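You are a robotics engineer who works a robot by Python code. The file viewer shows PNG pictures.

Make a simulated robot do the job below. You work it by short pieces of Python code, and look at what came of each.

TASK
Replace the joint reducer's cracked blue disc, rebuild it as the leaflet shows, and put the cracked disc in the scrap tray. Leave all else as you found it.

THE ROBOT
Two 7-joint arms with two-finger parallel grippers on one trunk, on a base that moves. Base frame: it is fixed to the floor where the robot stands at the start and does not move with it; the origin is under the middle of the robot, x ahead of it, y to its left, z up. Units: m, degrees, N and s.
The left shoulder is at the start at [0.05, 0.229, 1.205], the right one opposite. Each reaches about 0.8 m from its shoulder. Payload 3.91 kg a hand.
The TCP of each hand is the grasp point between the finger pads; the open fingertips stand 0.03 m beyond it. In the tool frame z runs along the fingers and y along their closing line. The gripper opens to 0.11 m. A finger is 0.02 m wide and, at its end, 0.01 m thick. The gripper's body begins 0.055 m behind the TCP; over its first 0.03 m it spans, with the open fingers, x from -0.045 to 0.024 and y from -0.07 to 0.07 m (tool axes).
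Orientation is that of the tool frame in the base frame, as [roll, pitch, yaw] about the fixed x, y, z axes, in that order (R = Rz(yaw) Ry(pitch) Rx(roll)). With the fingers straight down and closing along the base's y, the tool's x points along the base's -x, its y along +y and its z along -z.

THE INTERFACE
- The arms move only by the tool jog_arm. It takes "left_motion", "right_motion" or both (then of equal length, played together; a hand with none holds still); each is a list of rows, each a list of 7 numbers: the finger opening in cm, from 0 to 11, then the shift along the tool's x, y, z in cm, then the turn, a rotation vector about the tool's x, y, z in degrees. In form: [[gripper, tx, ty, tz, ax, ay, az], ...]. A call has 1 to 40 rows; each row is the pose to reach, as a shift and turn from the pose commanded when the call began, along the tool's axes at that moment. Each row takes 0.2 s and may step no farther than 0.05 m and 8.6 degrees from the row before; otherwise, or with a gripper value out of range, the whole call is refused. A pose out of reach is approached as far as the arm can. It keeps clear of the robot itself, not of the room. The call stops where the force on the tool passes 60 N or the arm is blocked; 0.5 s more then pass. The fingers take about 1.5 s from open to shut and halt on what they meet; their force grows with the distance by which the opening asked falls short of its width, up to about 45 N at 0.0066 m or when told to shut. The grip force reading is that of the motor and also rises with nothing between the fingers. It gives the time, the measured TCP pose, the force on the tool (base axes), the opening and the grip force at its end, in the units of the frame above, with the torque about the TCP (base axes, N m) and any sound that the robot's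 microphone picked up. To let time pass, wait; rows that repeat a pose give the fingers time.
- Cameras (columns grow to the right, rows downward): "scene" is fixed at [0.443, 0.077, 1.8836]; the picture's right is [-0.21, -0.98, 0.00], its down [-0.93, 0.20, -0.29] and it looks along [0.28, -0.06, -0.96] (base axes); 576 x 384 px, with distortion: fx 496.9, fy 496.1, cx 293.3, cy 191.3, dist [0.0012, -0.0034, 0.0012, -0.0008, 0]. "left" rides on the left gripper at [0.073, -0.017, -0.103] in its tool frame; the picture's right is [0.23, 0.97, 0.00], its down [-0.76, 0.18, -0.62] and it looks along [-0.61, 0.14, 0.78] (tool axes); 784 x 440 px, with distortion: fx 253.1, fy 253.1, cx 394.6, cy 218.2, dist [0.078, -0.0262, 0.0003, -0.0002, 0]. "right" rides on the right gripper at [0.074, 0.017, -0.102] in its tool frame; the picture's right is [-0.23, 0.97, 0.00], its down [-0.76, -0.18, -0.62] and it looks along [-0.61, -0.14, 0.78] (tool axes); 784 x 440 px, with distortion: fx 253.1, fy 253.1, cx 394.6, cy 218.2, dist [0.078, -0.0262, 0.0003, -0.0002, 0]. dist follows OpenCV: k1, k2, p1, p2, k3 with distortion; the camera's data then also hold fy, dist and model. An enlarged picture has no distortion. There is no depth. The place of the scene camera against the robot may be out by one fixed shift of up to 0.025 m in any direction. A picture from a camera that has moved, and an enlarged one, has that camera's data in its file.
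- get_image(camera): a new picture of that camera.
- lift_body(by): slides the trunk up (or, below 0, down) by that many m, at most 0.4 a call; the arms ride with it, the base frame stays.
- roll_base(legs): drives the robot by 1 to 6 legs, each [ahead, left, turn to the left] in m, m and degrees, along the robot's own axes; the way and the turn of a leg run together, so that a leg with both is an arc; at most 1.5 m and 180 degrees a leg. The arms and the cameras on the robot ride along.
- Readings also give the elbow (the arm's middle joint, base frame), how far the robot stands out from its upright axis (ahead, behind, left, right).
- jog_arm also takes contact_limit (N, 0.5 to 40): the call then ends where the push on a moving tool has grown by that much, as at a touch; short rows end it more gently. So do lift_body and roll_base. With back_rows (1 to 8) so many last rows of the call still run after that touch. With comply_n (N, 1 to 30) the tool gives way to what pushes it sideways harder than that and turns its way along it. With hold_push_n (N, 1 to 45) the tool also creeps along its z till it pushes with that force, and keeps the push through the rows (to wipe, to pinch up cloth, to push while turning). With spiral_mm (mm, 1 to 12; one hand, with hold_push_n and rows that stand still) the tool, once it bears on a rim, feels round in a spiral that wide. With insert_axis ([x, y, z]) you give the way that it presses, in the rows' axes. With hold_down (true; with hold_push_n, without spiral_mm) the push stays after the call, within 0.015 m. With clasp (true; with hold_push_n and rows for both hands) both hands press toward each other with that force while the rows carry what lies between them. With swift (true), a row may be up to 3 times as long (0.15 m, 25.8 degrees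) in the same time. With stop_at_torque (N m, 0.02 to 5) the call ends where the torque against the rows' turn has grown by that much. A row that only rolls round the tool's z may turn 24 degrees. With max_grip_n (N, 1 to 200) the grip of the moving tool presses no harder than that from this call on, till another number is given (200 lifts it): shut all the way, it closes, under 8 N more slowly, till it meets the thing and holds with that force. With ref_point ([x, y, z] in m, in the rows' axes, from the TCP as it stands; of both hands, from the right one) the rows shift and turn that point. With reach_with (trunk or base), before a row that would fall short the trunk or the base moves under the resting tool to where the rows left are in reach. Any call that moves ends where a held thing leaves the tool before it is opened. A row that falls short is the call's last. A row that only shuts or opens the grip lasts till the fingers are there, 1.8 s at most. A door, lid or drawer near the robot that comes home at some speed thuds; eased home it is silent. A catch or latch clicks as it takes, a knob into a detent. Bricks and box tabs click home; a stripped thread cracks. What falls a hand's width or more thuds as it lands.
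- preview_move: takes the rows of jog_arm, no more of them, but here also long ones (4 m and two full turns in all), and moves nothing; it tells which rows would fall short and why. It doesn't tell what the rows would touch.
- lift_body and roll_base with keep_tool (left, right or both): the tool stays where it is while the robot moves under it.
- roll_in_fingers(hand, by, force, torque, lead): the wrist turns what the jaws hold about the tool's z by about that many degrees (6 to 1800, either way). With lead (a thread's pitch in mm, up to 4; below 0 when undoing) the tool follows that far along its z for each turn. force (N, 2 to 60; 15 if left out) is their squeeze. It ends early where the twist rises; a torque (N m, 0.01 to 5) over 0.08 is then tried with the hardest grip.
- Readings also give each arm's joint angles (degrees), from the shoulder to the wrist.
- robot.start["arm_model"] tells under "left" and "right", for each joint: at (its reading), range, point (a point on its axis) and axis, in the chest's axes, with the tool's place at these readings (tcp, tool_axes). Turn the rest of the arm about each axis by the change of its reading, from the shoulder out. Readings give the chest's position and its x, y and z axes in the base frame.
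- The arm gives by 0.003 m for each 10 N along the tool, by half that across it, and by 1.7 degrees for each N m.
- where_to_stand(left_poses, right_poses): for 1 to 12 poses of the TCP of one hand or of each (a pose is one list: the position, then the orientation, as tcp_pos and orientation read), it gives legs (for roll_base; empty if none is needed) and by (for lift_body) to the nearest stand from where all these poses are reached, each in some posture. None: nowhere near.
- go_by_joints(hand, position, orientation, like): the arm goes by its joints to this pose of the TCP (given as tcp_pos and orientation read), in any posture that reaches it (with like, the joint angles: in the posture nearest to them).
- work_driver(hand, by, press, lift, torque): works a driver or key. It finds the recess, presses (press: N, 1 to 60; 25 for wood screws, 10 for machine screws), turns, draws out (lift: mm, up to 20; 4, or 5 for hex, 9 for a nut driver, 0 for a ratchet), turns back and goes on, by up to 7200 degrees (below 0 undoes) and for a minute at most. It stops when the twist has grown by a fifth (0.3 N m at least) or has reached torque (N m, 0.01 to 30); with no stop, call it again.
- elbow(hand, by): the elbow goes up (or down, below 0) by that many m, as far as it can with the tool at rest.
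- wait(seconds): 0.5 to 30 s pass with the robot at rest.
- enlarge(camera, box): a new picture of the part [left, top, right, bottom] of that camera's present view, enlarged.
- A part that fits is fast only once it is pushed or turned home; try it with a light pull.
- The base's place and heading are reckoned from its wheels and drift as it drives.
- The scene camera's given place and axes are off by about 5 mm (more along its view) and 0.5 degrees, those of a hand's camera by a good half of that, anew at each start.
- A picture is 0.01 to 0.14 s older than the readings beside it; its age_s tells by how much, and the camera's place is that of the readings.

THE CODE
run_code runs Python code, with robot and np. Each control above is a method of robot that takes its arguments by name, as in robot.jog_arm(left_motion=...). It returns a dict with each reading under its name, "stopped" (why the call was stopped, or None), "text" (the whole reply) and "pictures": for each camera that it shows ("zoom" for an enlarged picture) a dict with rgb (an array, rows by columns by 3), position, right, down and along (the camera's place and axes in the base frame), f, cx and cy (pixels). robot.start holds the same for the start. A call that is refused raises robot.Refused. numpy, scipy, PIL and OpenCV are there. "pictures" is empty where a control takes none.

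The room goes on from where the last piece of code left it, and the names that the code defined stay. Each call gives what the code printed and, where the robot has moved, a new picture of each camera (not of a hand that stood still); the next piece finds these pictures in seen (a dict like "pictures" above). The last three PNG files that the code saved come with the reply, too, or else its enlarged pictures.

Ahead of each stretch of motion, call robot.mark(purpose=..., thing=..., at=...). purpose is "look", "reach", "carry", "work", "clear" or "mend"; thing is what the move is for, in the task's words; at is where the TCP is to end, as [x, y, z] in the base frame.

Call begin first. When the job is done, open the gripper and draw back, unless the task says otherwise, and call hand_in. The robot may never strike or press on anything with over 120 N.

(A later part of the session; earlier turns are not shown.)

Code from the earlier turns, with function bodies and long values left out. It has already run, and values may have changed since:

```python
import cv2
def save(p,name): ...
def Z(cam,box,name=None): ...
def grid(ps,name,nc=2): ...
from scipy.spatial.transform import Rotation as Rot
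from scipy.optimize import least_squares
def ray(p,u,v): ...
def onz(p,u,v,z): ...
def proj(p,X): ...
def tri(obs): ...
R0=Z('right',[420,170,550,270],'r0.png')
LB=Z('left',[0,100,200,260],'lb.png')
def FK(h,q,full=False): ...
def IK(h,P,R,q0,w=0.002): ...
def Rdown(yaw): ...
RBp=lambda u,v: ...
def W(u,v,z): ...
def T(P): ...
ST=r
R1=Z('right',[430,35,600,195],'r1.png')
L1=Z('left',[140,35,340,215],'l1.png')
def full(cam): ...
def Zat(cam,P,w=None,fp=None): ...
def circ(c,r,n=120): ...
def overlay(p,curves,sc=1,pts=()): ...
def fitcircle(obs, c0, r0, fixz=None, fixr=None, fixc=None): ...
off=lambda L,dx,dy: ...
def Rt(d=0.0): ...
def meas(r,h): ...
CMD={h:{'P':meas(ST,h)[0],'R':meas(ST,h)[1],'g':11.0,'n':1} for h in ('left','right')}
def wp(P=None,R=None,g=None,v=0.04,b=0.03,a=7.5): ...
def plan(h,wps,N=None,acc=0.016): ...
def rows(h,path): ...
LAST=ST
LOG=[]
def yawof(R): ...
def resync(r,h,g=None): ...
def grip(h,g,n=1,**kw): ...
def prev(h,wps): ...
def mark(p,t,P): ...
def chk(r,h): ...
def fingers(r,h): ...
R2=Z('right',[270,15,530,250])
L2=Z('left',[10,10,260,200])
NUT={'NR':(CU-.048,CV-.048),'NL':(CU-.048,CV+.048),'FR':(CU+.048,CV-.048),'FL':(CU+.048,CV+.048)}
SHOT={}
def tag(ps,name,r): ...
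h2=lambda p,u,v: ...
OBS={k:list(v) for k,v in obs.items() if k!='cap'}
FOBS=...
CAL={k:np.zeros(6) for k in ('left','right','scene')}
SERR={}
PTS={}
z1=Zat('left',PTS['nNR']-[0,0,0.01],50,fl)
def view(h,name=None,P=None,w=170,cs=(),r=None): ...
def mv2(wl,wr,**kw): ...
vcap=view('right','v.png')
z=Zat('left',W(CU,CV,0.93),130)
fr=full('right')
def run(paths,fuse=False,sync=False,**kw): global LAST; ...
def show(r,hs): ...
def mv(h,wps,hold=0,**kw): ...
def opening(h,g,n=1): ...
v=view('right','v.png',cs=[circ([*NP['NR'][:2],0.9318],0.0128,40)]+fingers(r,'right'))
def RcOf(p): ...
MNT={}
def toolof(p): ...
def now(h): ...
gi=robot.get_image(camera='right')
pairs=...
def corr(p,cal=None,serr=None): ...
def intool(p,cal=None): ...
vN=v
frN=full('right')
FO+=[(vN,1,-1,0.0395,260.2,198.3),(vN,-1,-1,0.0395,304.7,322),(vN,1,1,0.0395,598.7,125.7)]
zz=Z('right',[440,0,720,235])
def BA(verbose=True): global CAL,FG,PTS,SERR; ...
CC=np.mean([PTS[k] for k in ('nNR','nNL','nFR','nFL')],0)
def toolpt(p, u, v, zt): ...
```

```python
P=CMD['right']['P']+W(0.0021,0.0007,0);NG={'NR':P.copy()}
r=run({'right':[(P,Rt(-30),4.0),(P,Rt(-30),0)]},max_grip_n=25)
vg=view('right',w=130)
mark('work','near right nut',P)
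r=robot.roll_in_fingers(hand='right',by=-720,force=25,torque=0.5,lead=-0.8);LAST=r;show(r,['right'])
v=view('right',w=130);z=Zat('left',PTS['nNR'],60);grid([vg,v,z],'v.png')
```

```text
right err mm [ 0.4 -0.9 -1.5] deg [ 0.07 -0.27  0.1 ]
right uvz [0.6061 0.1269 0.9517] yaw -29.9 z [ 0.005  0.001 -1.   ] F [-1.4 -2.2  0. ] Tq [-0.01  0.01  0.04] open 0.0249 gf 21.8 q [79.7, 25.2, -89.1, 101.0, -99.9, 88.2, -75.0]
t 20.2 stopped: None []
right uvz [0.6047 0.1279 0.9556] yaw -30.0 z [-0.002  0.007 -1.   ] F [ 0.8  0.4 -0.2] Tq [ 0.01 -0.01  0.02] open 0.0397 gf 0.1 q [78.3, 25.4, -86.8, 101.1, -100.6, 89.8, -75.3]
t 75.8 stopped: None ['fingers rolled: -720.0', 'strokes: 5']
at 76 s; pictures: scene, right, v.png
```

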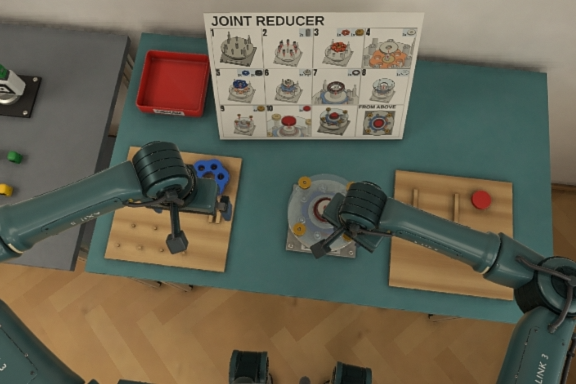

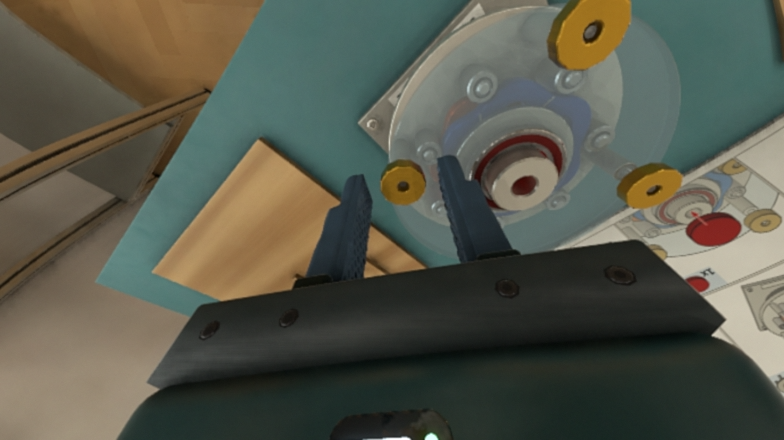

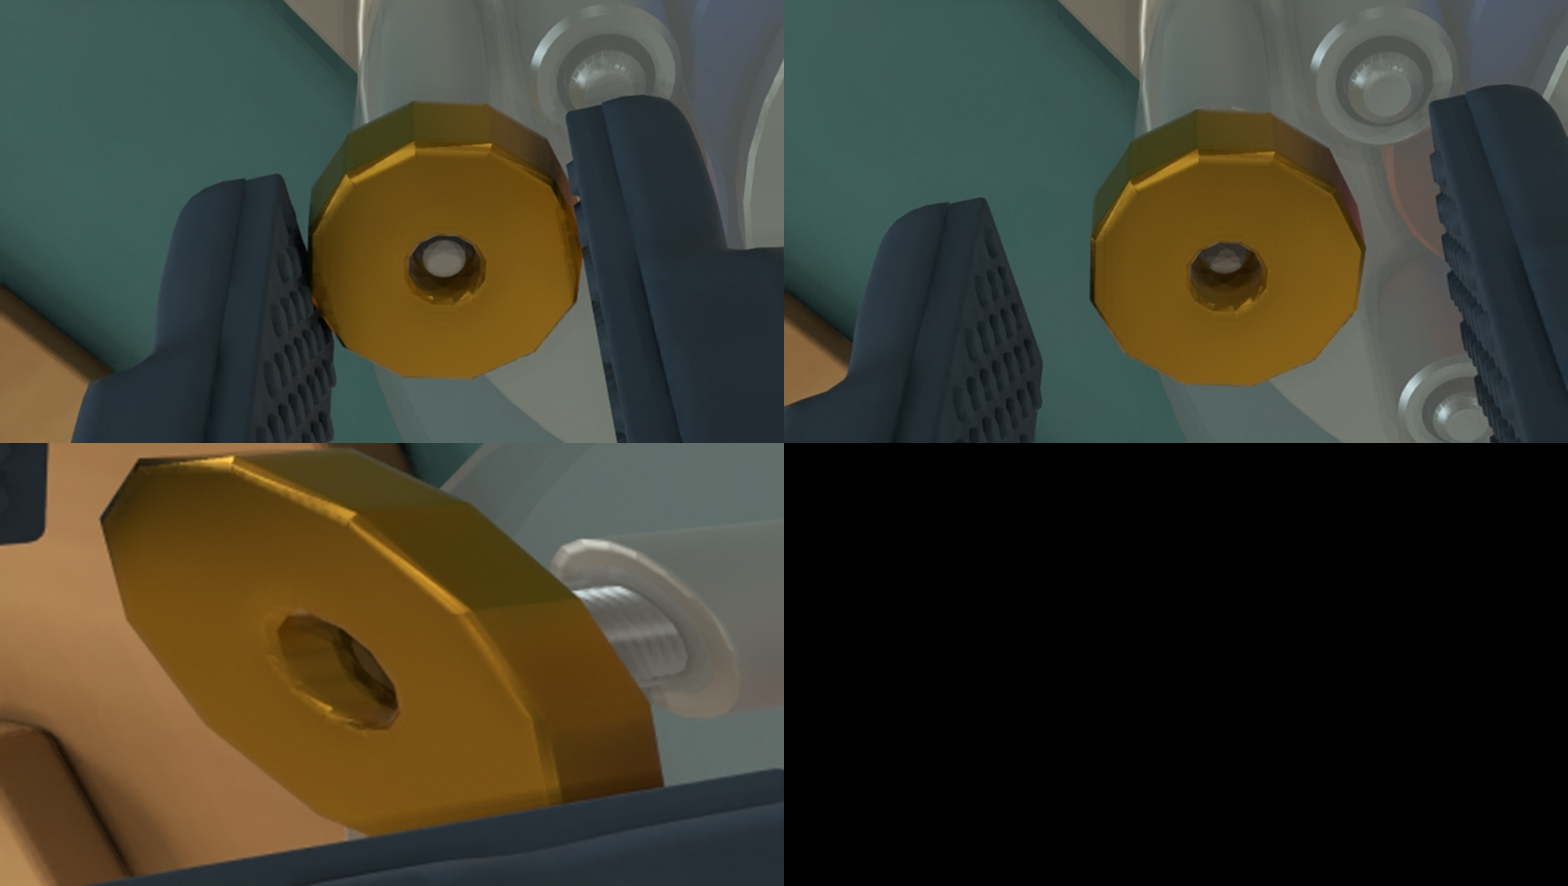

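```python
def zalong(p,u,v,xy):
    o,d=ray(p,u,v);t=((np.array(xy[:2])-o[:2])@d[:2])/(d[:2]@d[:2]);return o+t*d
z1['shot']=z['shot']=None
# same corner of the nut before and after
Xc=onz(corr(z1),388,192,0.9300);print(T(Xc),T(zalong(corr(z),467,612-443,Xc)))
print(T(zalong(corr(z1),255,245,PTS['nNR'])),T(zalong(corr(z),330,668-443,PTS['nNR'])))
print(T(toolof(vg)[0]),T(toolof(v)[0]),chk(LAST,'right'))
print(LAST['text'])
```

```text
[0.599  0.1393 0.93  ] [0.5992 0.1394 0.9322]
[0.6051 0.1278 0.9297] [0.6054 0.1279 0.9322]
[0.605  0.1274 0.9535] [0.6044 0.1272 0.9565] (array([0.6052, 0.1276, 0.9564]), array([0.6047, 0.1279, 0.9556]))
t: 75.8
left_tcp_pos: [0.6886, 0.1946, 1.0786]
left_orientation: [-180.0, 0.1, 160.9]
left_contact_force: [0.3, -0.2, -0.5]
left_mean force: [0.01, 0.1, 0.19]
left_wrist_torque: [-0.06, 0.03, -0.03]
left_opening: 0.11
left_grip_force: 0.0
left_joint angles: [110.7, 54.5, -103.0, 114.7, -77.6, 88.6, -120.7]
left_elbow: [0.6091, 0.4826, 1.2717]
right_tcp_pos: [0.6134, -0.0759, 0.9556]
right_orientation: [179.7, -0.3, 131.0]
right_contact_force: [0.9, 0.1, -0.2]
right_mean force: [-0.17, 0.16, 0.12]
right_wrist_torque: [0.01, -0.01, 0.02]
right_opening: 0.0397
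right_grip_force: 0.1
right_joint angles: [78.3, 25.4, -86.8, 101.1, -100.6, 89.8, -75.3]
right_elbow: [0.4288, -0.3129, 1.1491]
trunk travel left (down, up): [-0.425, 0.078]
robot x, y, heading: [0.2283, 0.1226, -19.8]
stands out: [0.476, 0.295, 0.535, 0.399]
chest position: [0.2306, 0.1215, 1.2065]
chest axes: [[0.9415, -0.337, 0.0], [0.337, 0.9415, 0.0], [0.0, 0.0, 1.0]]
fingers rolled: -720.0
strokes: 5
at 76 s; pictures: none, as the robot has not moved
```

```python
def est(h,r=None):
    r=r or LAST;P1,R1_=meas(r,h);P2,R2_=now(h);P3,R3=FK(h,r[h+'_joint angles']);A=np.array(r['chest axes']).T;P3=A@P3+np.array(r['chest position'])
    return 0.3*P1+0.4*P2+0.3*P3,Rot.from_matrix([R1_,R2_]).mean().as_matrix()
def sync(h,g=None,keepR=False):
    P,R=est(h);c=CMD[h];c['P']=P
    if keepR: c['R']=Rt(yawof(R))
    else: c['R']=R
    c['g']=LAST[h+'_opening']*100 if g is None else g
    print(h,'sync',T(P),round(yawof(R),1),T(R[:,2]))
def roll(h,**kw):
    global LAST
    r=robot.roll_in_fingers(hand=h,**kw);LAST=r;LOG.append(r);show(r,[h]);sync(h);return r
sync('right')
P=CMD['right']['P']-[0,0,0.001]
r=run({'right':[(P,Rt(-30),0)]},max_grip_n=20)
r=roll('right',by=-1800,force=20,lead=-1.0)
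v=view('right',w=130);z=Zat('left',PTS['nNR'],70);grid([v,z],'v.png')
```

```text
right sync [0.6047 0.1276 0.9562] -30.1 [-0.0013  0.0077 -1.    ]
right err mm [ 0.8  0.  -1.8] deg [-0.09  0.05  0.  ]
right uvz [0.6055 0.1276 0.9534] yaw -30.0 z [-0.001 -0.002 -1.   ] F [-0.2 -1.1 -0.7] Tq [ 0.04 -0.04  0.02] open 0.0253 gf 16.2 q [78.3, 25.0, -87.1, 100.9, -100.8, 90.1, -75.1]
t 77.0 stopped: None []
right uvz [0.6061 0.1282 0.9612] yaw 40.5 z [ 0.008  0.004 -1.   ] F [-0.1 -0.1  0.4] Tq [0.01 0.   0.02] open 0.0252 gf 17.6 q [81.8, 25.4, -90.1, 101.4, -98.3, 87.6, -145.0]
t 131.2 stopped: it has come off its thread and is still held ['fingers rolled: -790.0', 'strokes: 5']
right sync [0.6054 0.1278 0.9612] 40.5 [ 0.0073  0.0049 -1.    ]
at 131 s; pictures: scene, right, v.png
```

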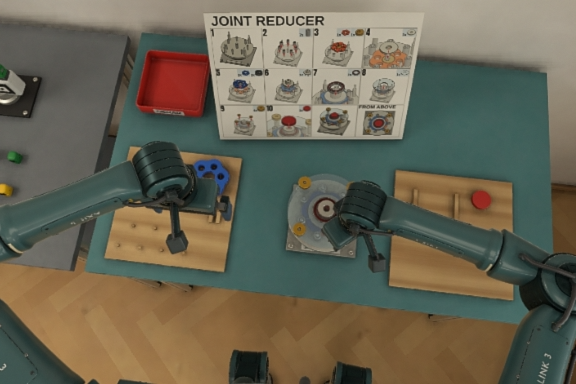

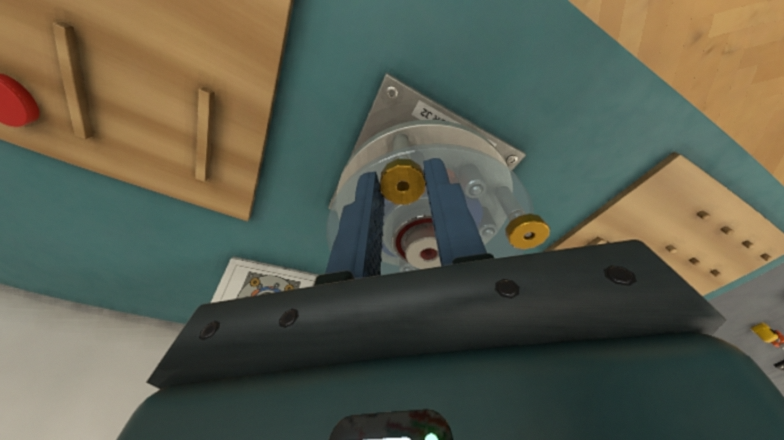

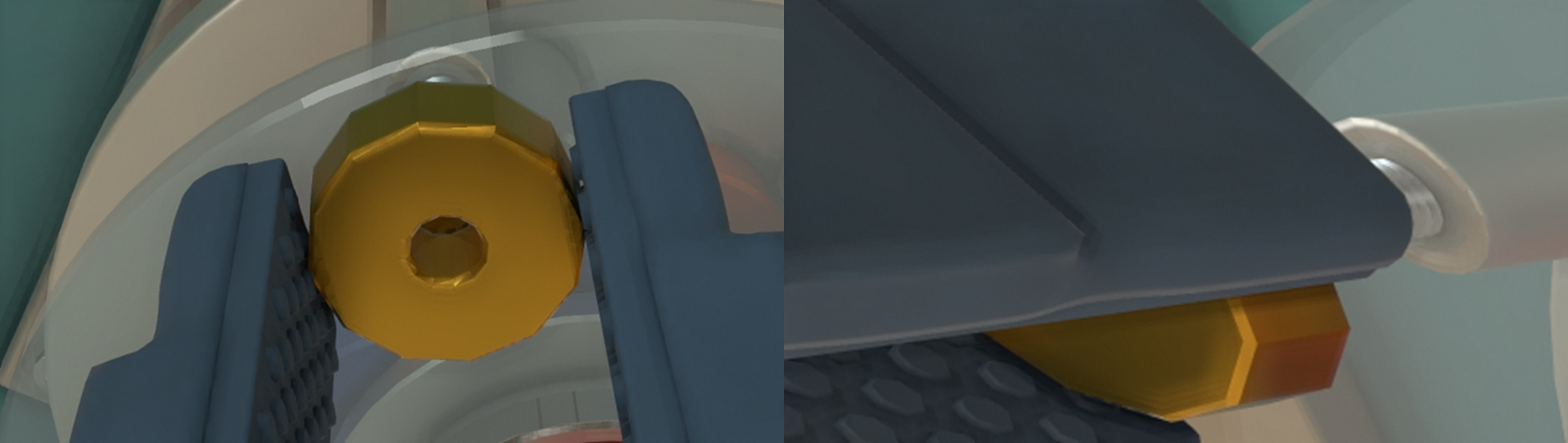

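```python
print(toolpt(v,446,251,0.0225))
NP={k:PTS['n'+k].copy() for k in NUT}
NOFF={'NR':CMD['right']['P'].copy()}
NB={}
def lay_nut(k,u,name):
    c=CMD['right'];P0=c['P'].copy();B=W(u,-0.165,0.860);mark('carry',name,B)
    mv('right',[wp(P0+[0,0,0.012],v=0.008,b=0.004),wp(P0+[0,0,0.035]),wp(B+[0,0,0.10],Rt(-20),b=0.06),wp(B+[0,0,0.012])])
    r=mv('right',[wp(B-[0,0,0.008],v=0.003)],contact_limit=3)
    NB[k]=c['P'].copy();return r
def to_nut(k,name,yaw=-30):
    c=CMD['right'];B=c['P'].copy();mark('clear','nut',B+[0,0,0.05]);run({'right':opening('right',4.0)})
    P=np.r_[NP[k][:2],0.9530]+W(0.0004,0,0);mark('reach',name,P)
    mid=B*0.75+P*0.25;mid[2]=0.985
    r=mv('right',[wp(B+[0,0,0.05]),wp(mid,b=0.05),wp(P+[0,0,0.04],Rt(yaw)),wp(P+[0,0,0.015],v=0.015),wp(P,v=0.005)],hold=1)
    return r
def nutcentre(p,zt=0.0225,dbg=None):
    # hole centre = centroid of the far half outline; fit circle to the yellow outline on the side away from the camera
    im=p['rgb'].astype(int);m=((im[...,0]>1.15*im[...,1])&(im[...,1]>2.0*im[...,2])&(im[...,0]>70)).astype(np.uint8)
    n,lab,st,ce=cv2.connectedComponentsWithStats(m);q=intool(p);u0,v0=proj(q,[0,0,zt])[0]
    i=min([j for j in range(1,n) if st[j,4]>3000],key=lambda j:np.hypot(ce[j,0]-u0,ce[j,1]-v0))
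    cnt=max(cv2.findContours((lab==i).astype(np.uint8),cv2.RETR_EXTERNAL,cv2.CHAIN_APPROX_NONE)[0],key=len)[:,0]
    X=np.array([onz(q,a_,b_,zt)[:2] for a_,b_ in cnt]);c0=X.mean(0)
    for _ in range(3):
        s=X[(X[:,0]-c0[0])<-0.001];sol=least_squares(lambda x:(np.linalg.norm(s-x[:2],axis=1)-x[2])*1e3,np.r_[c0,0.0125],loss='soft_l1',f_scale=0.3);c0=sol.x[:2]
    return sol.x
print(nutcentre(v),nutcentre(vg),nutcentre(vN))
lay_nut('NR',0.555,'near right nut')
r=to_nut('FR','far right nut')
v=view('right','v.png',w=130);print(nutcentre(v))
```

```text
[ 0.0007 -0.0001  0.0225]
[0.0008 0.     0.0122] [0.0005 0.0001 0.0123] [-0.0023  0.0014  0.0125]
right err mm [2.  0.5 0. ] deg [ 0.09 -0.03 -0.1 ]
right uvz [ 0.557  -0.1645  0.872 ] yaw -20.1 z [ 0.001  0.002 -1.   ] F [ 0.1 -0.9 -0.7] Tq [-0.03 -0.   -0.03] open 0.0249 gf 0.2 q [70.6, 72.5, -94.5, 110.6, -104.0, 70.8, -119.9]
t 134.5 stopped: None []
right cmd after stop [ 0.555  -0.165   0.8587]
right err mm [-1.6 -0.7  0. ] deg [ 0.15 -0.16 -0.1 ]
right uvz [ 0.5534 -0.1657  0.8587] yaw -20.1 z [ 0.003  0.003 -1.   ] F [-0.8 -0.6  1.1] Tq [-0.02 -0.02  0.  ] open 0.0249 gf 0.1 q [69.0, 72.0, -95.0, 109.6, -105.2, 68.9, -119.9]
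t 136.4 stopped: stopped in row 7 (right hand): the force on the tool changed by as much as was asked; the commanded pose now lies on the row's line, as far along as the tool got []
right err mm [-1.7 -0.8  0. ] deg [ 0.06 -0.13 -0.1 ]
right uvz [ 0.5533 -0.1658  0.8587] yaw -20.1 z [ 0.002  0.001 -1.   ] F [-0.5 -0.6  0.3] Tq [-0.02 -0.02  0.02] open 0.0402 gf 0.1 q [68.9, 72.0, -95.0, 109.6, -105.3, 68.9, -119.8]
t 137.0 stopped: None []
right err mm [ 1.7 -1.3 -2.2] deg [-0.09  0.05 -0.1 ]
right uvz [0.7044 0.1261 0.9508] yaw -30.1 z [-0.001 -0.002 -1.   ] F [ 0.  -0.1  0.4] Tq [0.   0.   0.05] open 0.0402 gf 0.1 q [81.5, 16.6, -88.2, 74.2, -97.6, 87.2, -92.9]
t 140.7 stopped: None []
[ 0.0008 -0.0005  0.0124]
at 141 s; pictures: scene, right, v.png
```

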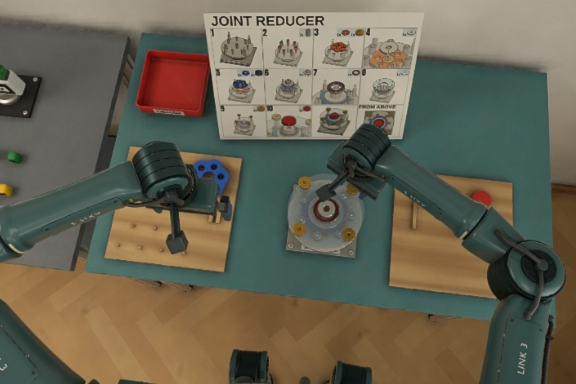

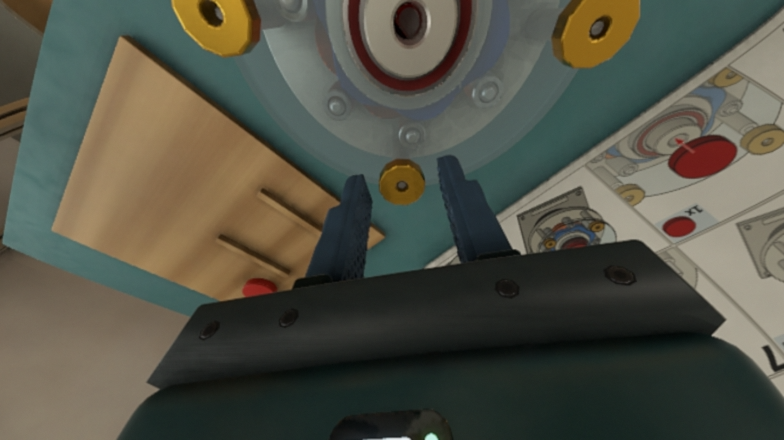

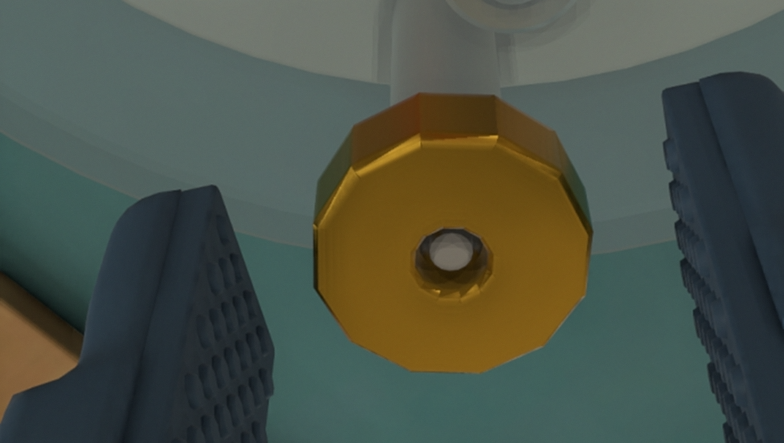

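```python
z=Zat('left',PTS['nNR'],60);s=Zat('scene',PTS['nNR'],48);r_=Zat('right',PTS['nNR'],130);s2=Z('scene',[270,160,540,330])
grid([z,s,r_,s2],'v.png')
```

```text
at 141 s; pictures: v.png
```

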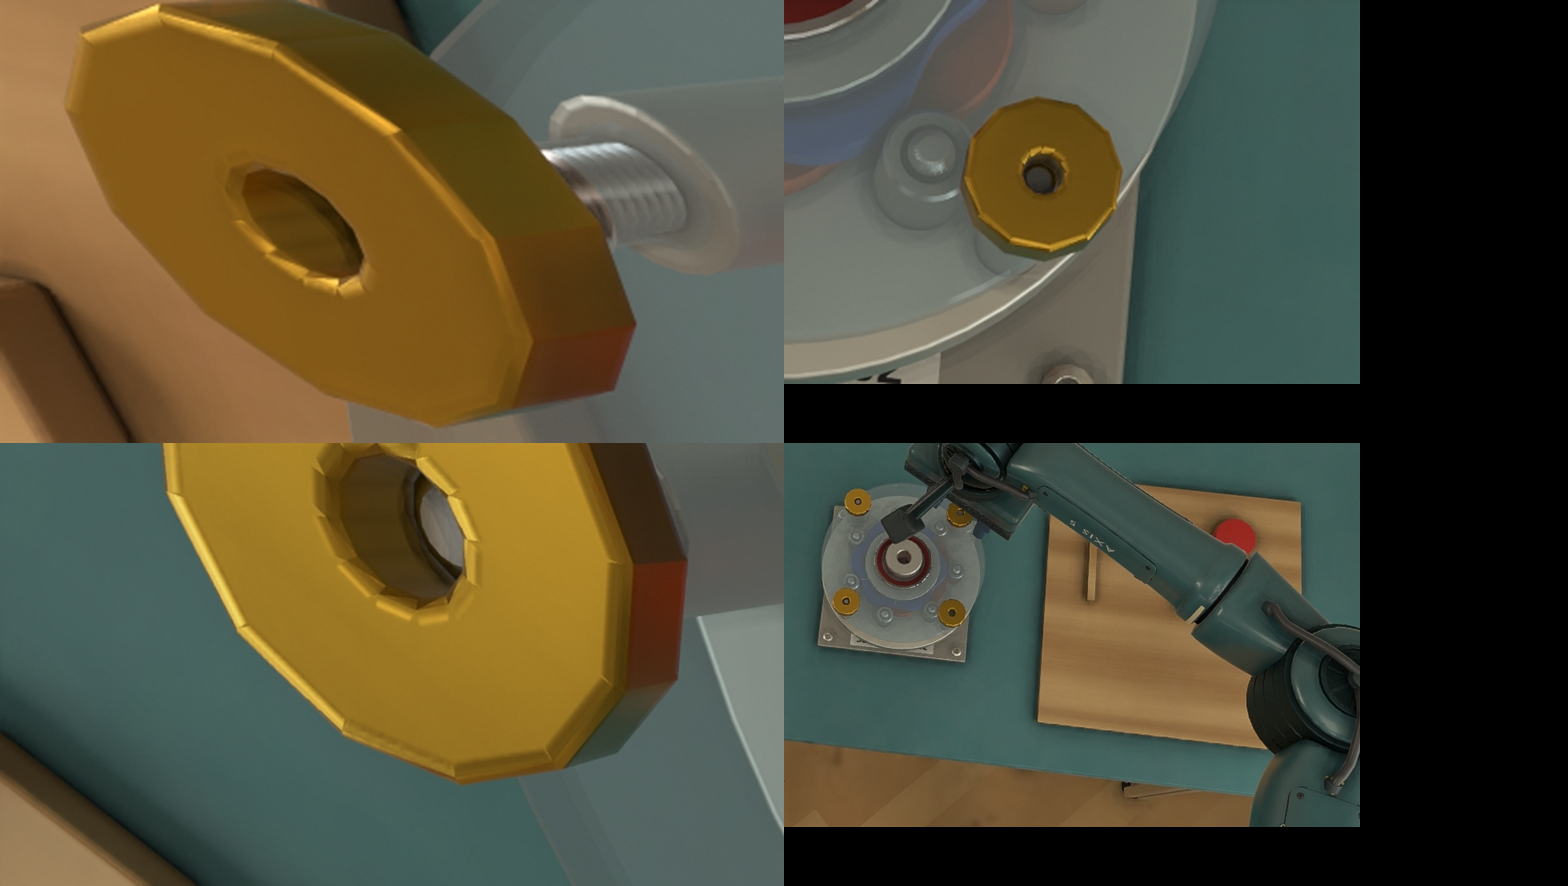

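```python
XN=tri([(corr(z),297,228),(corr(r_),395,520-443)]);print('loose nut top',T(XN[0]),XN[1])
def sync(h,g=None):
    P,R=est(h);c=CMD[h];c['P']=P;c['R']=R
    c['g']=(0.0 if LAST[h+'_grip_force']>3 else LAST[h+'_opening']*100) if g is None else g
    print(h,'sync',T(P),round(yawof(R),1),T(R[:,2]),'g',c['g'])
def undo(k,name):
    c=CMD['right'];v=view('right',w=130);o=nutcentre(v);print('offset',o)
    P=c['P']+c['R']@np.array([o[0]-0.0003,o[1],0]);NG[k]=P.copy()
    r=run({'right':[(P,c['R'],c['g']),(P,c['R'],0)]},max_grip_n=22)
    mark('work',name,P+[0,0,0.006])
    r=roll('right',by=-1800,force=22,torque=0.5,lead=-1.0)
    v=view('right','v.png',w=130);print(nutcentre(v));NOFF[k]=c['P'].copy()
undo('FR','far right nut')
```

```text
loose nut top [0.6053 0.1285 0.9347] [np.float64(0.00020903911612561954), np.float64(0.00020903911612537679)]
offset [ 0.0008 -0.0005  0.0124]
right err mm [ 1.2 -0.7 -1.1] deg [-0.09  0.05  0.  ]
right uvz [0.7032 0.1265 0.9519] yaw -30.0 z [-0.001 -0.002 -1.   ] F [-0.5  0.3 -0.5] Tq [-0.02  0.03  0.  ] open 0.0253 gf 19.1 q [81.5, 16.7, -88.2, 74.6, -97.6, 87.2, -92.8]
t 141.8 stopped: None []
right uvz [0.7029 0.1269 0.9536] yaw 30.4 z [ 0.006 -0.007 -1.   ] F [ 0.1 -1.2  1.1] Tq [ 0.02  0.01 -0.02] open 0.0393 gf 0.2 q [83.8, 16.6, -91.2, 74.8, -95.4, 85.8, -152.6]
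t 208.6 stopped: None ['fingers rolled: -960.0', 'strokes: 6']
right sync [0.703  0.1269 0.9546] 30.4 [ 0.005  -0.0068 -1.    ] g 3.93
[0.0003 0.     0.0124]
at 209 s; pictures: scene, right, v.png
```

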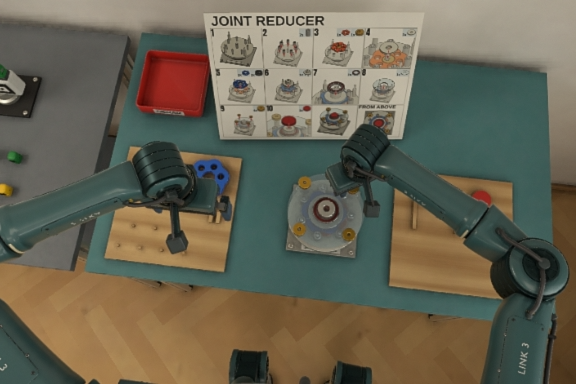

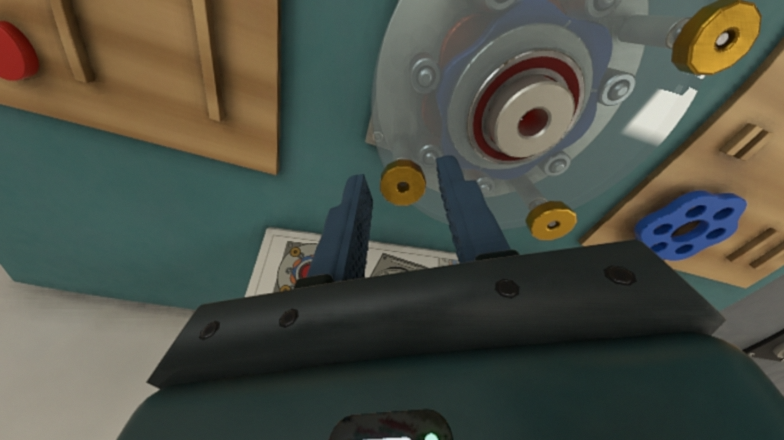

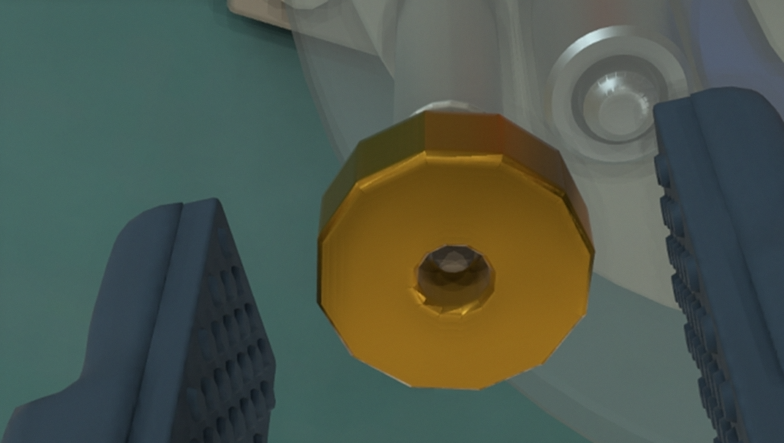

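```python
r=roll('right',by=-1200,force=22,lead=-1.0)
v=view('right','v.png',w=130);print(nutcentre(v));NOFF['FR']=CMD['right']['P'].copy()
```

```text
right uvz [0.703  0.1276 0.9563] yaw 31.0 z [ 0.001  0.001 -1.   ] F [-0.2  0.3  0.6] Tq [ 0.02 -0.   -0.04] open 0.04 gf 0.0 q [84.0, 16.9, -91.3, 75.1, -94.8, 85.5, -153.2]
t 276.8 stopped: None ['fingers rolled: -900.0', 'strokes: 6']
right sync [0.7027 0.1271 0.9566] 31.0 [ 0.0019  0.0005 -1.    ] g 4.0
[ 0.0003 -0.0001  0.0123]
at 277 s; pictures: scene, v.png
```

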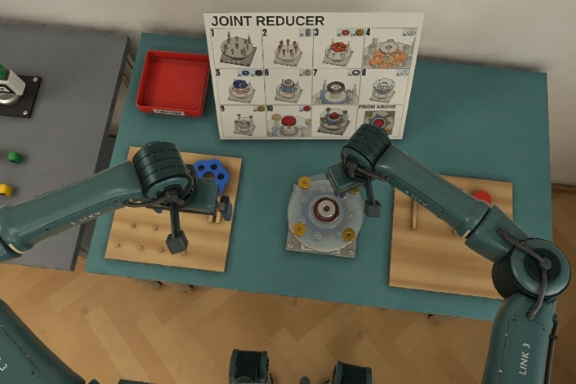

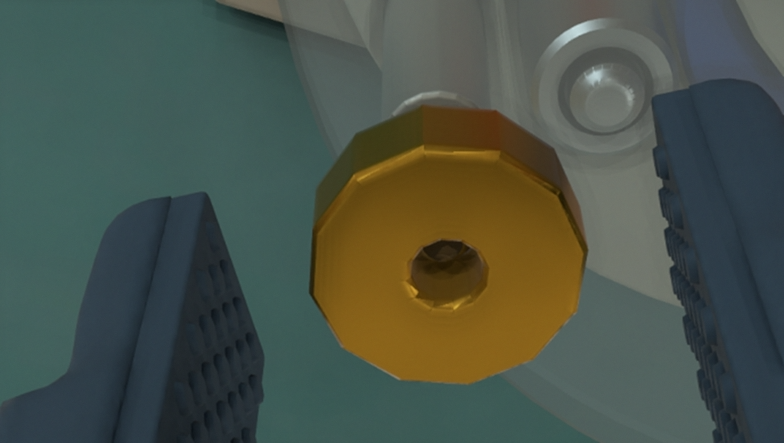

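```python
r=roll('right',by=-600,force=22,lead=-1.0)
v=view('right','v.png',w=130);print(nutcentre(v));NOFF['FR']=CMD['right']['P'].copy()
```

```text
right uvz [0.7034 0.1263 0.9617] yaw 21.2 z [ 0.003 -0.003 -1.   ] F [0.2 0.5 0.5] Tq [-0.    0.01  0.04] open 0.025 gf 20.1 q [84.4, 17.0, -90.8, 75.3, -94.8, 86.2, -143.4]
t 292.8 stopped: it has come off its thread and is still held ['fingers rolled: -170.0', 'strokes: 2']
right sync [0.7032 0.1263 0.962 ] 21.2 [ 0.0031 -0.002  -1.    ] g 0.0
[-0.0002  0.0001  0.0122]
at 293 s; pictures: scene, right, v.png
```

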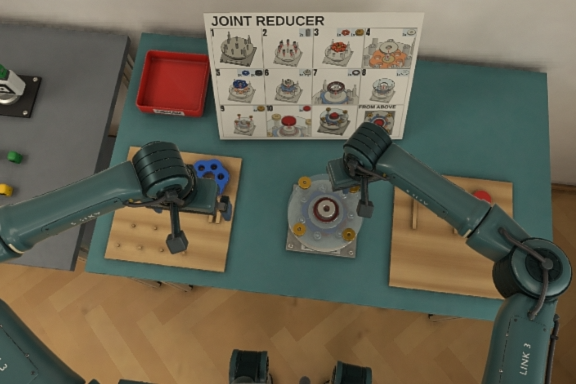

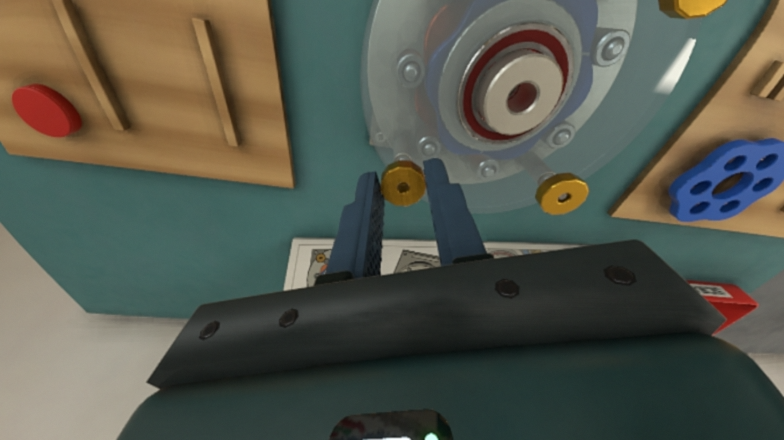

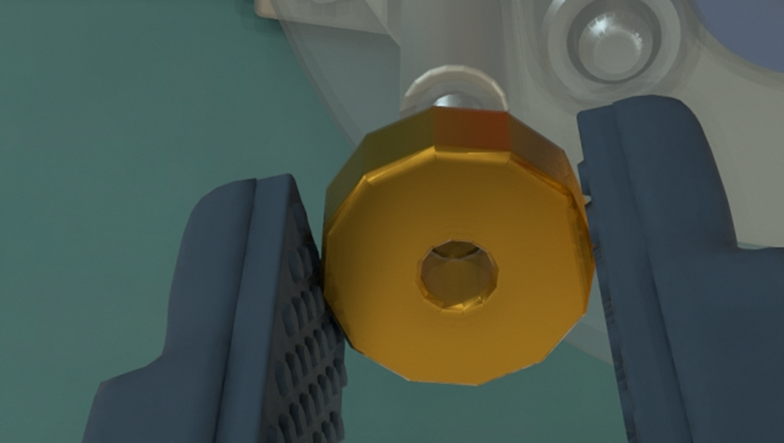

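```python
assert CMD['right']['g']==0
lay_nut('FR',0.684,'far right nut')
vb={'FR':view('right',w=130)};print(nutcentre(vb['FR']))
c=CMD['right'];B=c['P'].copy();mark('clear','far right nut',B+[0,0,0.05]);run({'right':opening('right',4.0)})
P=W(0.6053,0.1283,0.9572);mark('mend','near right nut',P)
mid=B*0.75+P*0.25;mid[2]=0.985
r=mv('right',[wp(B+[0,0,0.05]),wp(mid,b=0.05),wp(P+[0,0,0.04],Rt(-10)),wp(P+[0,0,0.015],v=0.015),wp(P,v=0.005)],hold=1)
v=view('right',w=130);print(nutcentre(v));grid([vb['FR'],v],'v.png')
```

```text
right err mm [-1.7 -1.3 -0.4] deg [-0.15  0.16  0.2 ]
right uvz [ 0.6823 -0.1663  0.8716] yaw -19.8 z [-0.003 -0.003 -1.   ] F [-0.1  0.5 -2. ] Tq [-0.01 -0.01 -0.01] open 0.025 gf 18.7 q [73.2, 53.0, -90.5, 79.6, -97.7, 74.7, -133.2]
t 296.2 stopped: None []
right cmd after stop [ 0.684  -0.165   0.8654]
right err mm [-0.8  1.6  0. ] deg [-0.15  0.16  0.2 ]
right uvz [ 0.6832 -0.1634  0.8654] yaw -19.8 z [-0.003 -0.003 -1.   ] F [-0.6  0.1 -0.5] Tq [ 0.    0.   -0.01] open 0.025 gf 19.5 q [73.6, 52.3, -92.3, 78.8, -97.2, 73.2, -133.2]
t 297.6 stopped: stopped in row 5 (right hand): the force on the tool changed by as much as was asked; the commanded pose now lies on the row's line, as far along as the tool got []
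[-0.0003  0.0001  0.0123]
right err mm [-0.8  1.6 -0.1] deg [-0.15  0.16  0.2 ]
right uvz [ 0.6832 -0.1634  0.8653] yaw -19.8 z [-0.003 -0.003 -1.   ] F [ 0.2 -0.5  0.6] Tq [-0.    0.03  0.02] open 0.0401 gf 0.1 q [73.6, 52.3, -92.3, 78.8, -97.2, 73.2, -133.1]
t 298.2 stopped: None []
right err mm [-1.6 -0.4 -1.7] deg [-0.   0.   0.1]
right uvz [0.6037 0.1279 0.9555] yaw -9.9 z [-0. -0. -1.] F [-0.1 -0.3 -0.4] Tq [ 0.04 -0.02 -0.03] open 0.0401 gf 0.0 q [82.2, 24.9, -91.0, 101.2, -97.7, 87.2, -94.3]
t 301.8 stopped: None []
[-0.0013 -0.0018  0.0125]
at 302 s; pictures: scene, right, v.png
```

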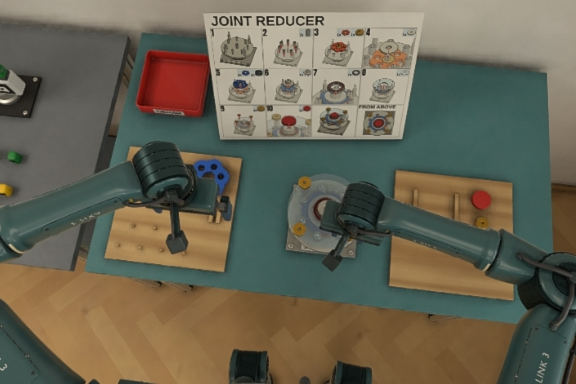

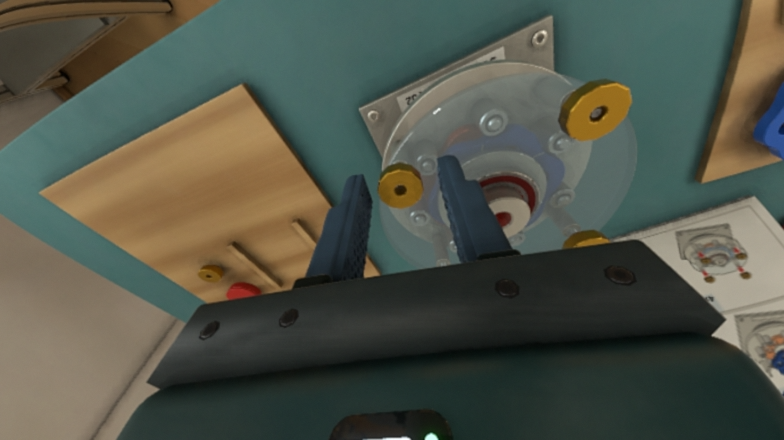

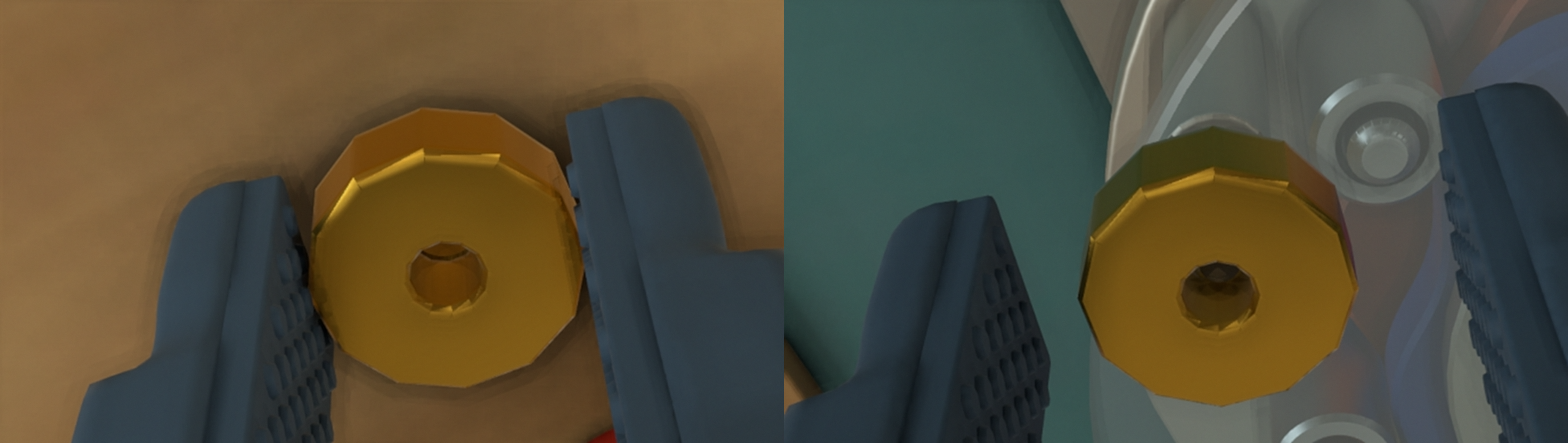

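```python
o=nutcentre(v);P=c['P']+c['R']@np.array([o[0],o[1],0])
r=run({'right':[(P,c['R'],c['g']),(P,c['R'],0)]},max_grip_n=22)
NOFF['NR']=est('right')[0]
r=mv('right',[wp(P+[0,0,0.014],v=0.004)],contact_limit=8)
v=view('right','v.png',w=130);print(nutcentre(v))
```

```text
right err mm [-1.4  2.1 -1.4] deg [ 0.08 -0.12  0.1 ]
right uvz [0.6048 0.1284 0.9558] yaw -9.9 z [ 0.002  0.001 -1.   ] F [0.5 0.9 0.6] Tq [-0.03 -0.02  0.  ] open 0.0247 gf 19.3 q [82.2, 25.4, -90.9, 101.3, -97.8, 87.1, -94.5]
t 302.9 stopped: None []
right err mm [-0.4  1.5 -2. ] deg [ 0.1  -0.02  0.1 ]
right uvz [0.6058 0.1278 0.9692] yaw -9.9 z [ 0.     0.002 -1.   ] F [ 0.6 -0.5 -0.1] Tq [ 0.01  0.03 -0.01] open 0.0246 gf 18.8 q [83.3, 25.4, -90.1, 101.6, -96.5, 88.3, -94.5]
t 304.0 stopped: None []
[0.     0.0002 0.012 ]
at 304 s; pictures: scene, right, v.png
```

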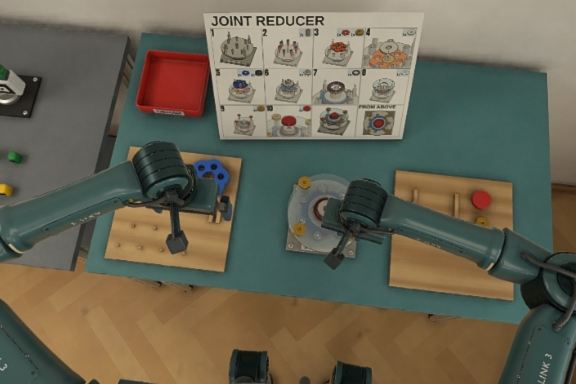

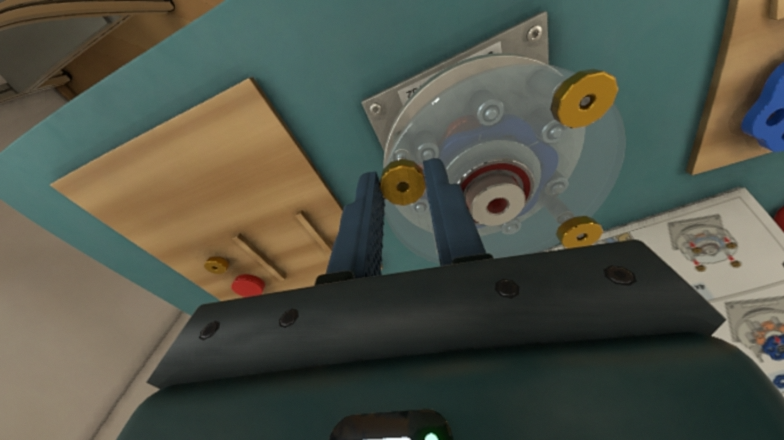

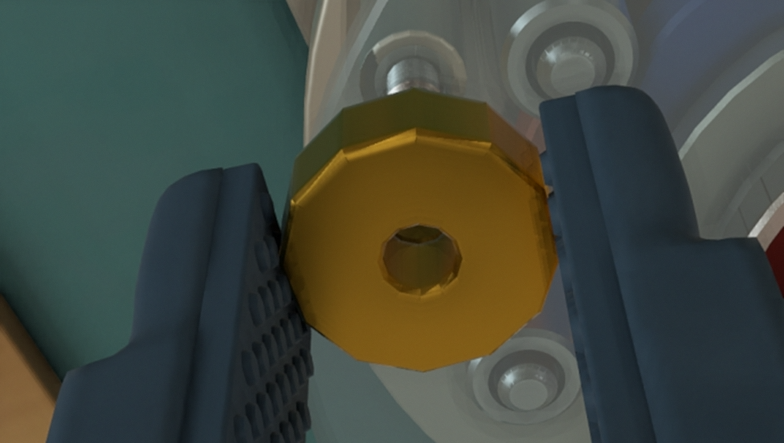

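```python
def lay_nut(k,u,name):
    c=CMD['right'];assert c['g']==0 and LAST['right_grip_force']>10
    P0=c['P'].copy();B=W(u,-0.165,0.865);mark('carry',name,B)
    w=[wp(np.r_[P0[:2],0.972],v=0.008,b=0.004)] if P0[2]<0.968 else []
    mv('right',w+[wp(np.r_[P0[:2],1.0]),wp(B+[0,0,0.10],Rt(-20),b=0.06),wp(B+[0,0,0.010])])
    r=mv('right',[wp(B-[0,0,0.008],v=0.003)],contact_limit=3)
    NB[k]=c['P'].copy();vb[k]=view('right',w=130);print('in hand',nutcentre(vb[k]));return r
def to_nut(k,name,yaw=-30,wl=None):
    c=CMD['right'];B=c['P'].copy();mark('clear','nut',B+[0,0,0.05]);run({'right':opening('right',4.0)})
    P=np.r_[NP[k][:2],0.9526]+W(0.0004,0,0);mark('reach',name,P)
    mid=B*0.75+P*0.25;mid[2]=0.995
    pr=plan('right',[wp(B+[0,0,0.05]),wp(mid,b=0.05),wp(P+[0,0,0.04],Rt(yaw)),wp(P+[0,0,0.015],v=0.015),wp(P,v=0.005)]);pr.append(pr[-1]);ps={'right':pr}
    if wl: pl=plan('left',wl);ps['left']=pl+[pl[-1]]*(len(pr)-len(pl))
    return run(ps)
lay_nut('NR',0.641,'near right nut')
r=to_nut('NL','near left nut',yaw=-30,wl=[wp(W(0.60,0.465,1.07),Rt())])
v=view('right',w=130);print(nutcentre(v));grid([vb['NR'],v],'v.png')
```

```text
right err mm [-1.7  0.1 -0.8] deg [-0.  0.  0.]
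right uvz [ 0.6393 -0.1649  0.8742] yaw -20.0 z [-0. -0. -1.] F [-1.   0.5 -0.9] Tq [ 0.02 -0.   -0.02] open 0.0246 gf 19.0 q [72.6, 60.1, -91.6, 91.7, -99.4, 73.7, -127.7]
t 306.8 stopped: None []
right cmd after stop [ 0.641  -0.165   0.8641]
right err mm [-0.7  2.6  0. ] deg [0.03 0.09 0.  ]
right uvz [ 0.6403 -0.1624  0.8641] yaw -20.0 z [-0.002  0.001 -1.   ] F [-0.7  0.9  0. ] Tq [0.05 0.04 0.02] open 0.0246 gf 18.7 q [71.6, 59.4, -91.8, 90.7, -99.9, 72.6, -127.7]
t 308.5 stopped: stopped in row 6 (right hand): the force on the tool changed by as much as was asked; the commanded pose now lies on the row's line, as far along as the tool got []
in hand [0.0001 0.0001 0.0122]
right err mm [-0.7  2.6 -0.1] deg [0.03 0.09 0.  ]
right uvz [ 0.6403 -0.1624  0.864 ] yaw -20.0 z [-0.002  0.001 -1.   ] F [0.3 0.2 0.3] Tq [-0.01  0.02 -0.01] open 0.0397 gf 0.0 q [71.5, 59.4, -91.8, 90.7, -99.9, 72.6, -127.7]
t 309.0 stopped: None []
right err mm [-0.4  0.1  0.4] deg [-0.04  0.14 -0.2 ]
left err mm [ 1.2 -0.5 -2.3] deg [-0.  -0.1 -0.1]
right uvz [0.6053 0.225  0.953 ] yaw -30.2 z [-0.002 -0.001 -1.   ] F [ 0.3 -0.9  0.5] Tq [-0.02  0.   -0.01] open 0.0397 gf 0.0 q [80.9, 7.7, -90.0, 87.9, -98.9, 88.4, -70.3]
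left uvz [0.6012 0.4645 1.0677] yaw -0.1 z [ 0.002 -0.    -1.   ] F [ 0.2  1.  -0.1] Tq [-0.    0.01 -0.01] open 0.11 gf 0.1 q [109.5, 61.6, -103.3, 111.4, -80.1, 90.2, -130.7]
t 313.1 stopped: None []
[-0.001  -0.0003  0.0123]
at 313 s; pictures: scene, right, left, v.png
```

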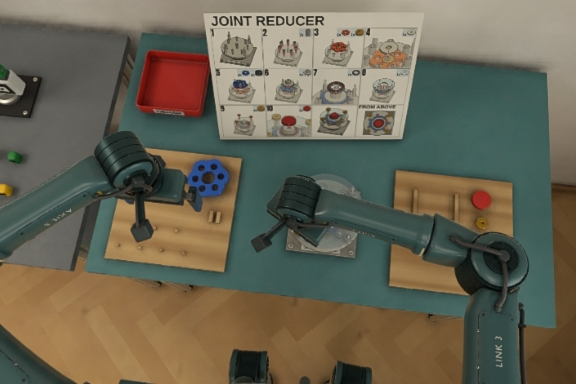

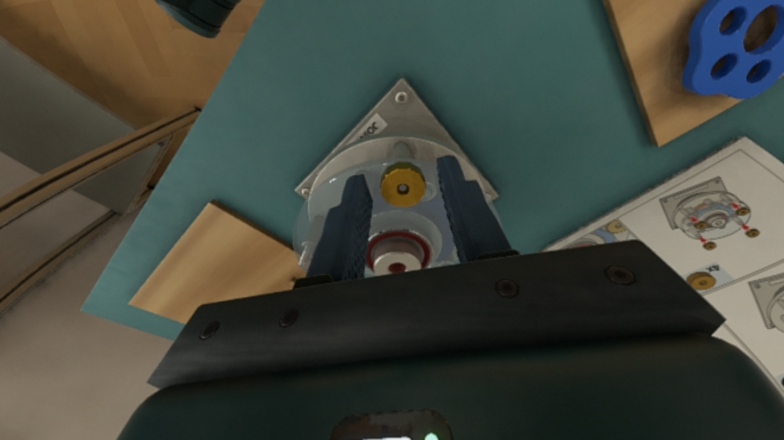

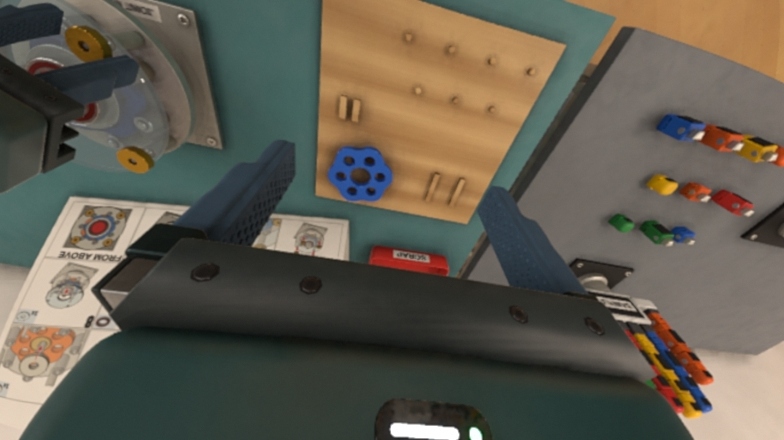

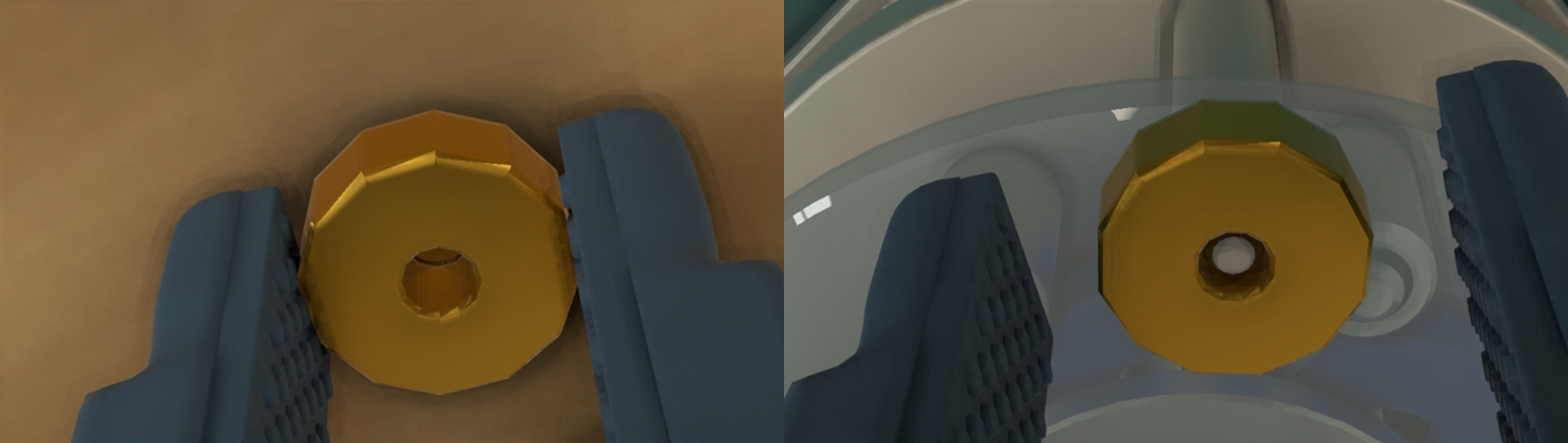

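```python
def undo(k,name):
    c=CMD['right'];v=view('right',w=130);o=nutcentre(v);print('offset',o)
    P=c['P']+c['R']@np.array([o[0]-0.0002,o[1],0]);NG[k]=P.copy()
    r=run({'right':[(P,c['R'],c['g']),(P,c['R'],0)]},max_grip_n=22);NG[k+'e']=est('right')[0]
    mark('work',name,P+[0,0,0.008]);tot=0
    for i in range(3):
        r=roll('right',by=-1800,force=22,lead=-1.0,**({'torque':0.5} if i==0 else {}));tot+=r['fingers rolled']
        if r['stopped']: break
    v=view('right','v.png',w=130);print(tot,nutcentre(v));NOFF[k]=c['P'].copy()
undo('NL','near left nut')
```

```text
offset [-0.001  -0.0003  0.0124]
right err mm [ 0.6  0.4 -0.6] deg [-0.04  0.14 -0.2 ]
right uvz [0.6072 0.2245 0.952 ] yaw -30.2 z [-0.002 -0.001 -1.   ] F [ 0.4 -0.4  1.5] Tq [0.   0.02 0.  ] open 0.0249 gf 19.2 q [80.9, 7.8, -90.0, 87.7, -98.9, 88.4, -70.6]
t 314.4 stopped: None []
right uvz [0.6064 0.2259 0.9552] yaw 50.4 z [ 0.003  0.006 -1.   ] F [-0.2 -0.3 -0.3] Tq [ 0.01  0.01 -0.02] open 0.039 gf 0.1 q [85.8, 7.9, -95.3, 88.4, -94.2, 83.6, -150.1]
t 381.8 stopped: None ['fingers rolled: -980.0', 'strokes: 6']
right sync [0.606  0.2249 0.9552] 50.3 [ 0.0037  0.007  -1.    ] g 3.9
right uvz [0.6072 0.2235 0.9583] yaw -107.4 z [ 0.004  0.002 -1.   ] F [-0.8  0.4 -0.3] Tq [-0.    0.04  0.  ] open 0.0394 gf 0.0 q [82.5, 8.0, -90.8, 88.3, -97.6, 87.7, 7.2]
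t 444.6 stopped: None ['fingers rolled: -622.0', 'strokes: 6']
right sync [0.6065 0.2242 0.9584] -107.4 [ 0.004   0.0022 -1.    ] g 3.94
right uvz [0.6054 0.2263 0.9595] yaw 50.3 z [-0.004  0.003 -1.   ] F [-0.  -0.2  0. ] Tq [0.03 0.02 0.01] open 0.0385 gf 0.1 q [86.1, 7.7, -94.9, 88.0, -93.4, 84.4, -150.4]
t 511.3 stopped: None ['fingers rolled: -881.0', 'strokes: 7']
right sync [0.6058 0.2252 0.9598] 50.3 [-0.0042  0.0016 -1.    ] g 3.85
-2483.0 [0.0025 0.0003 0.0121]
at 511 s; pictures: scene, right, v.png
```

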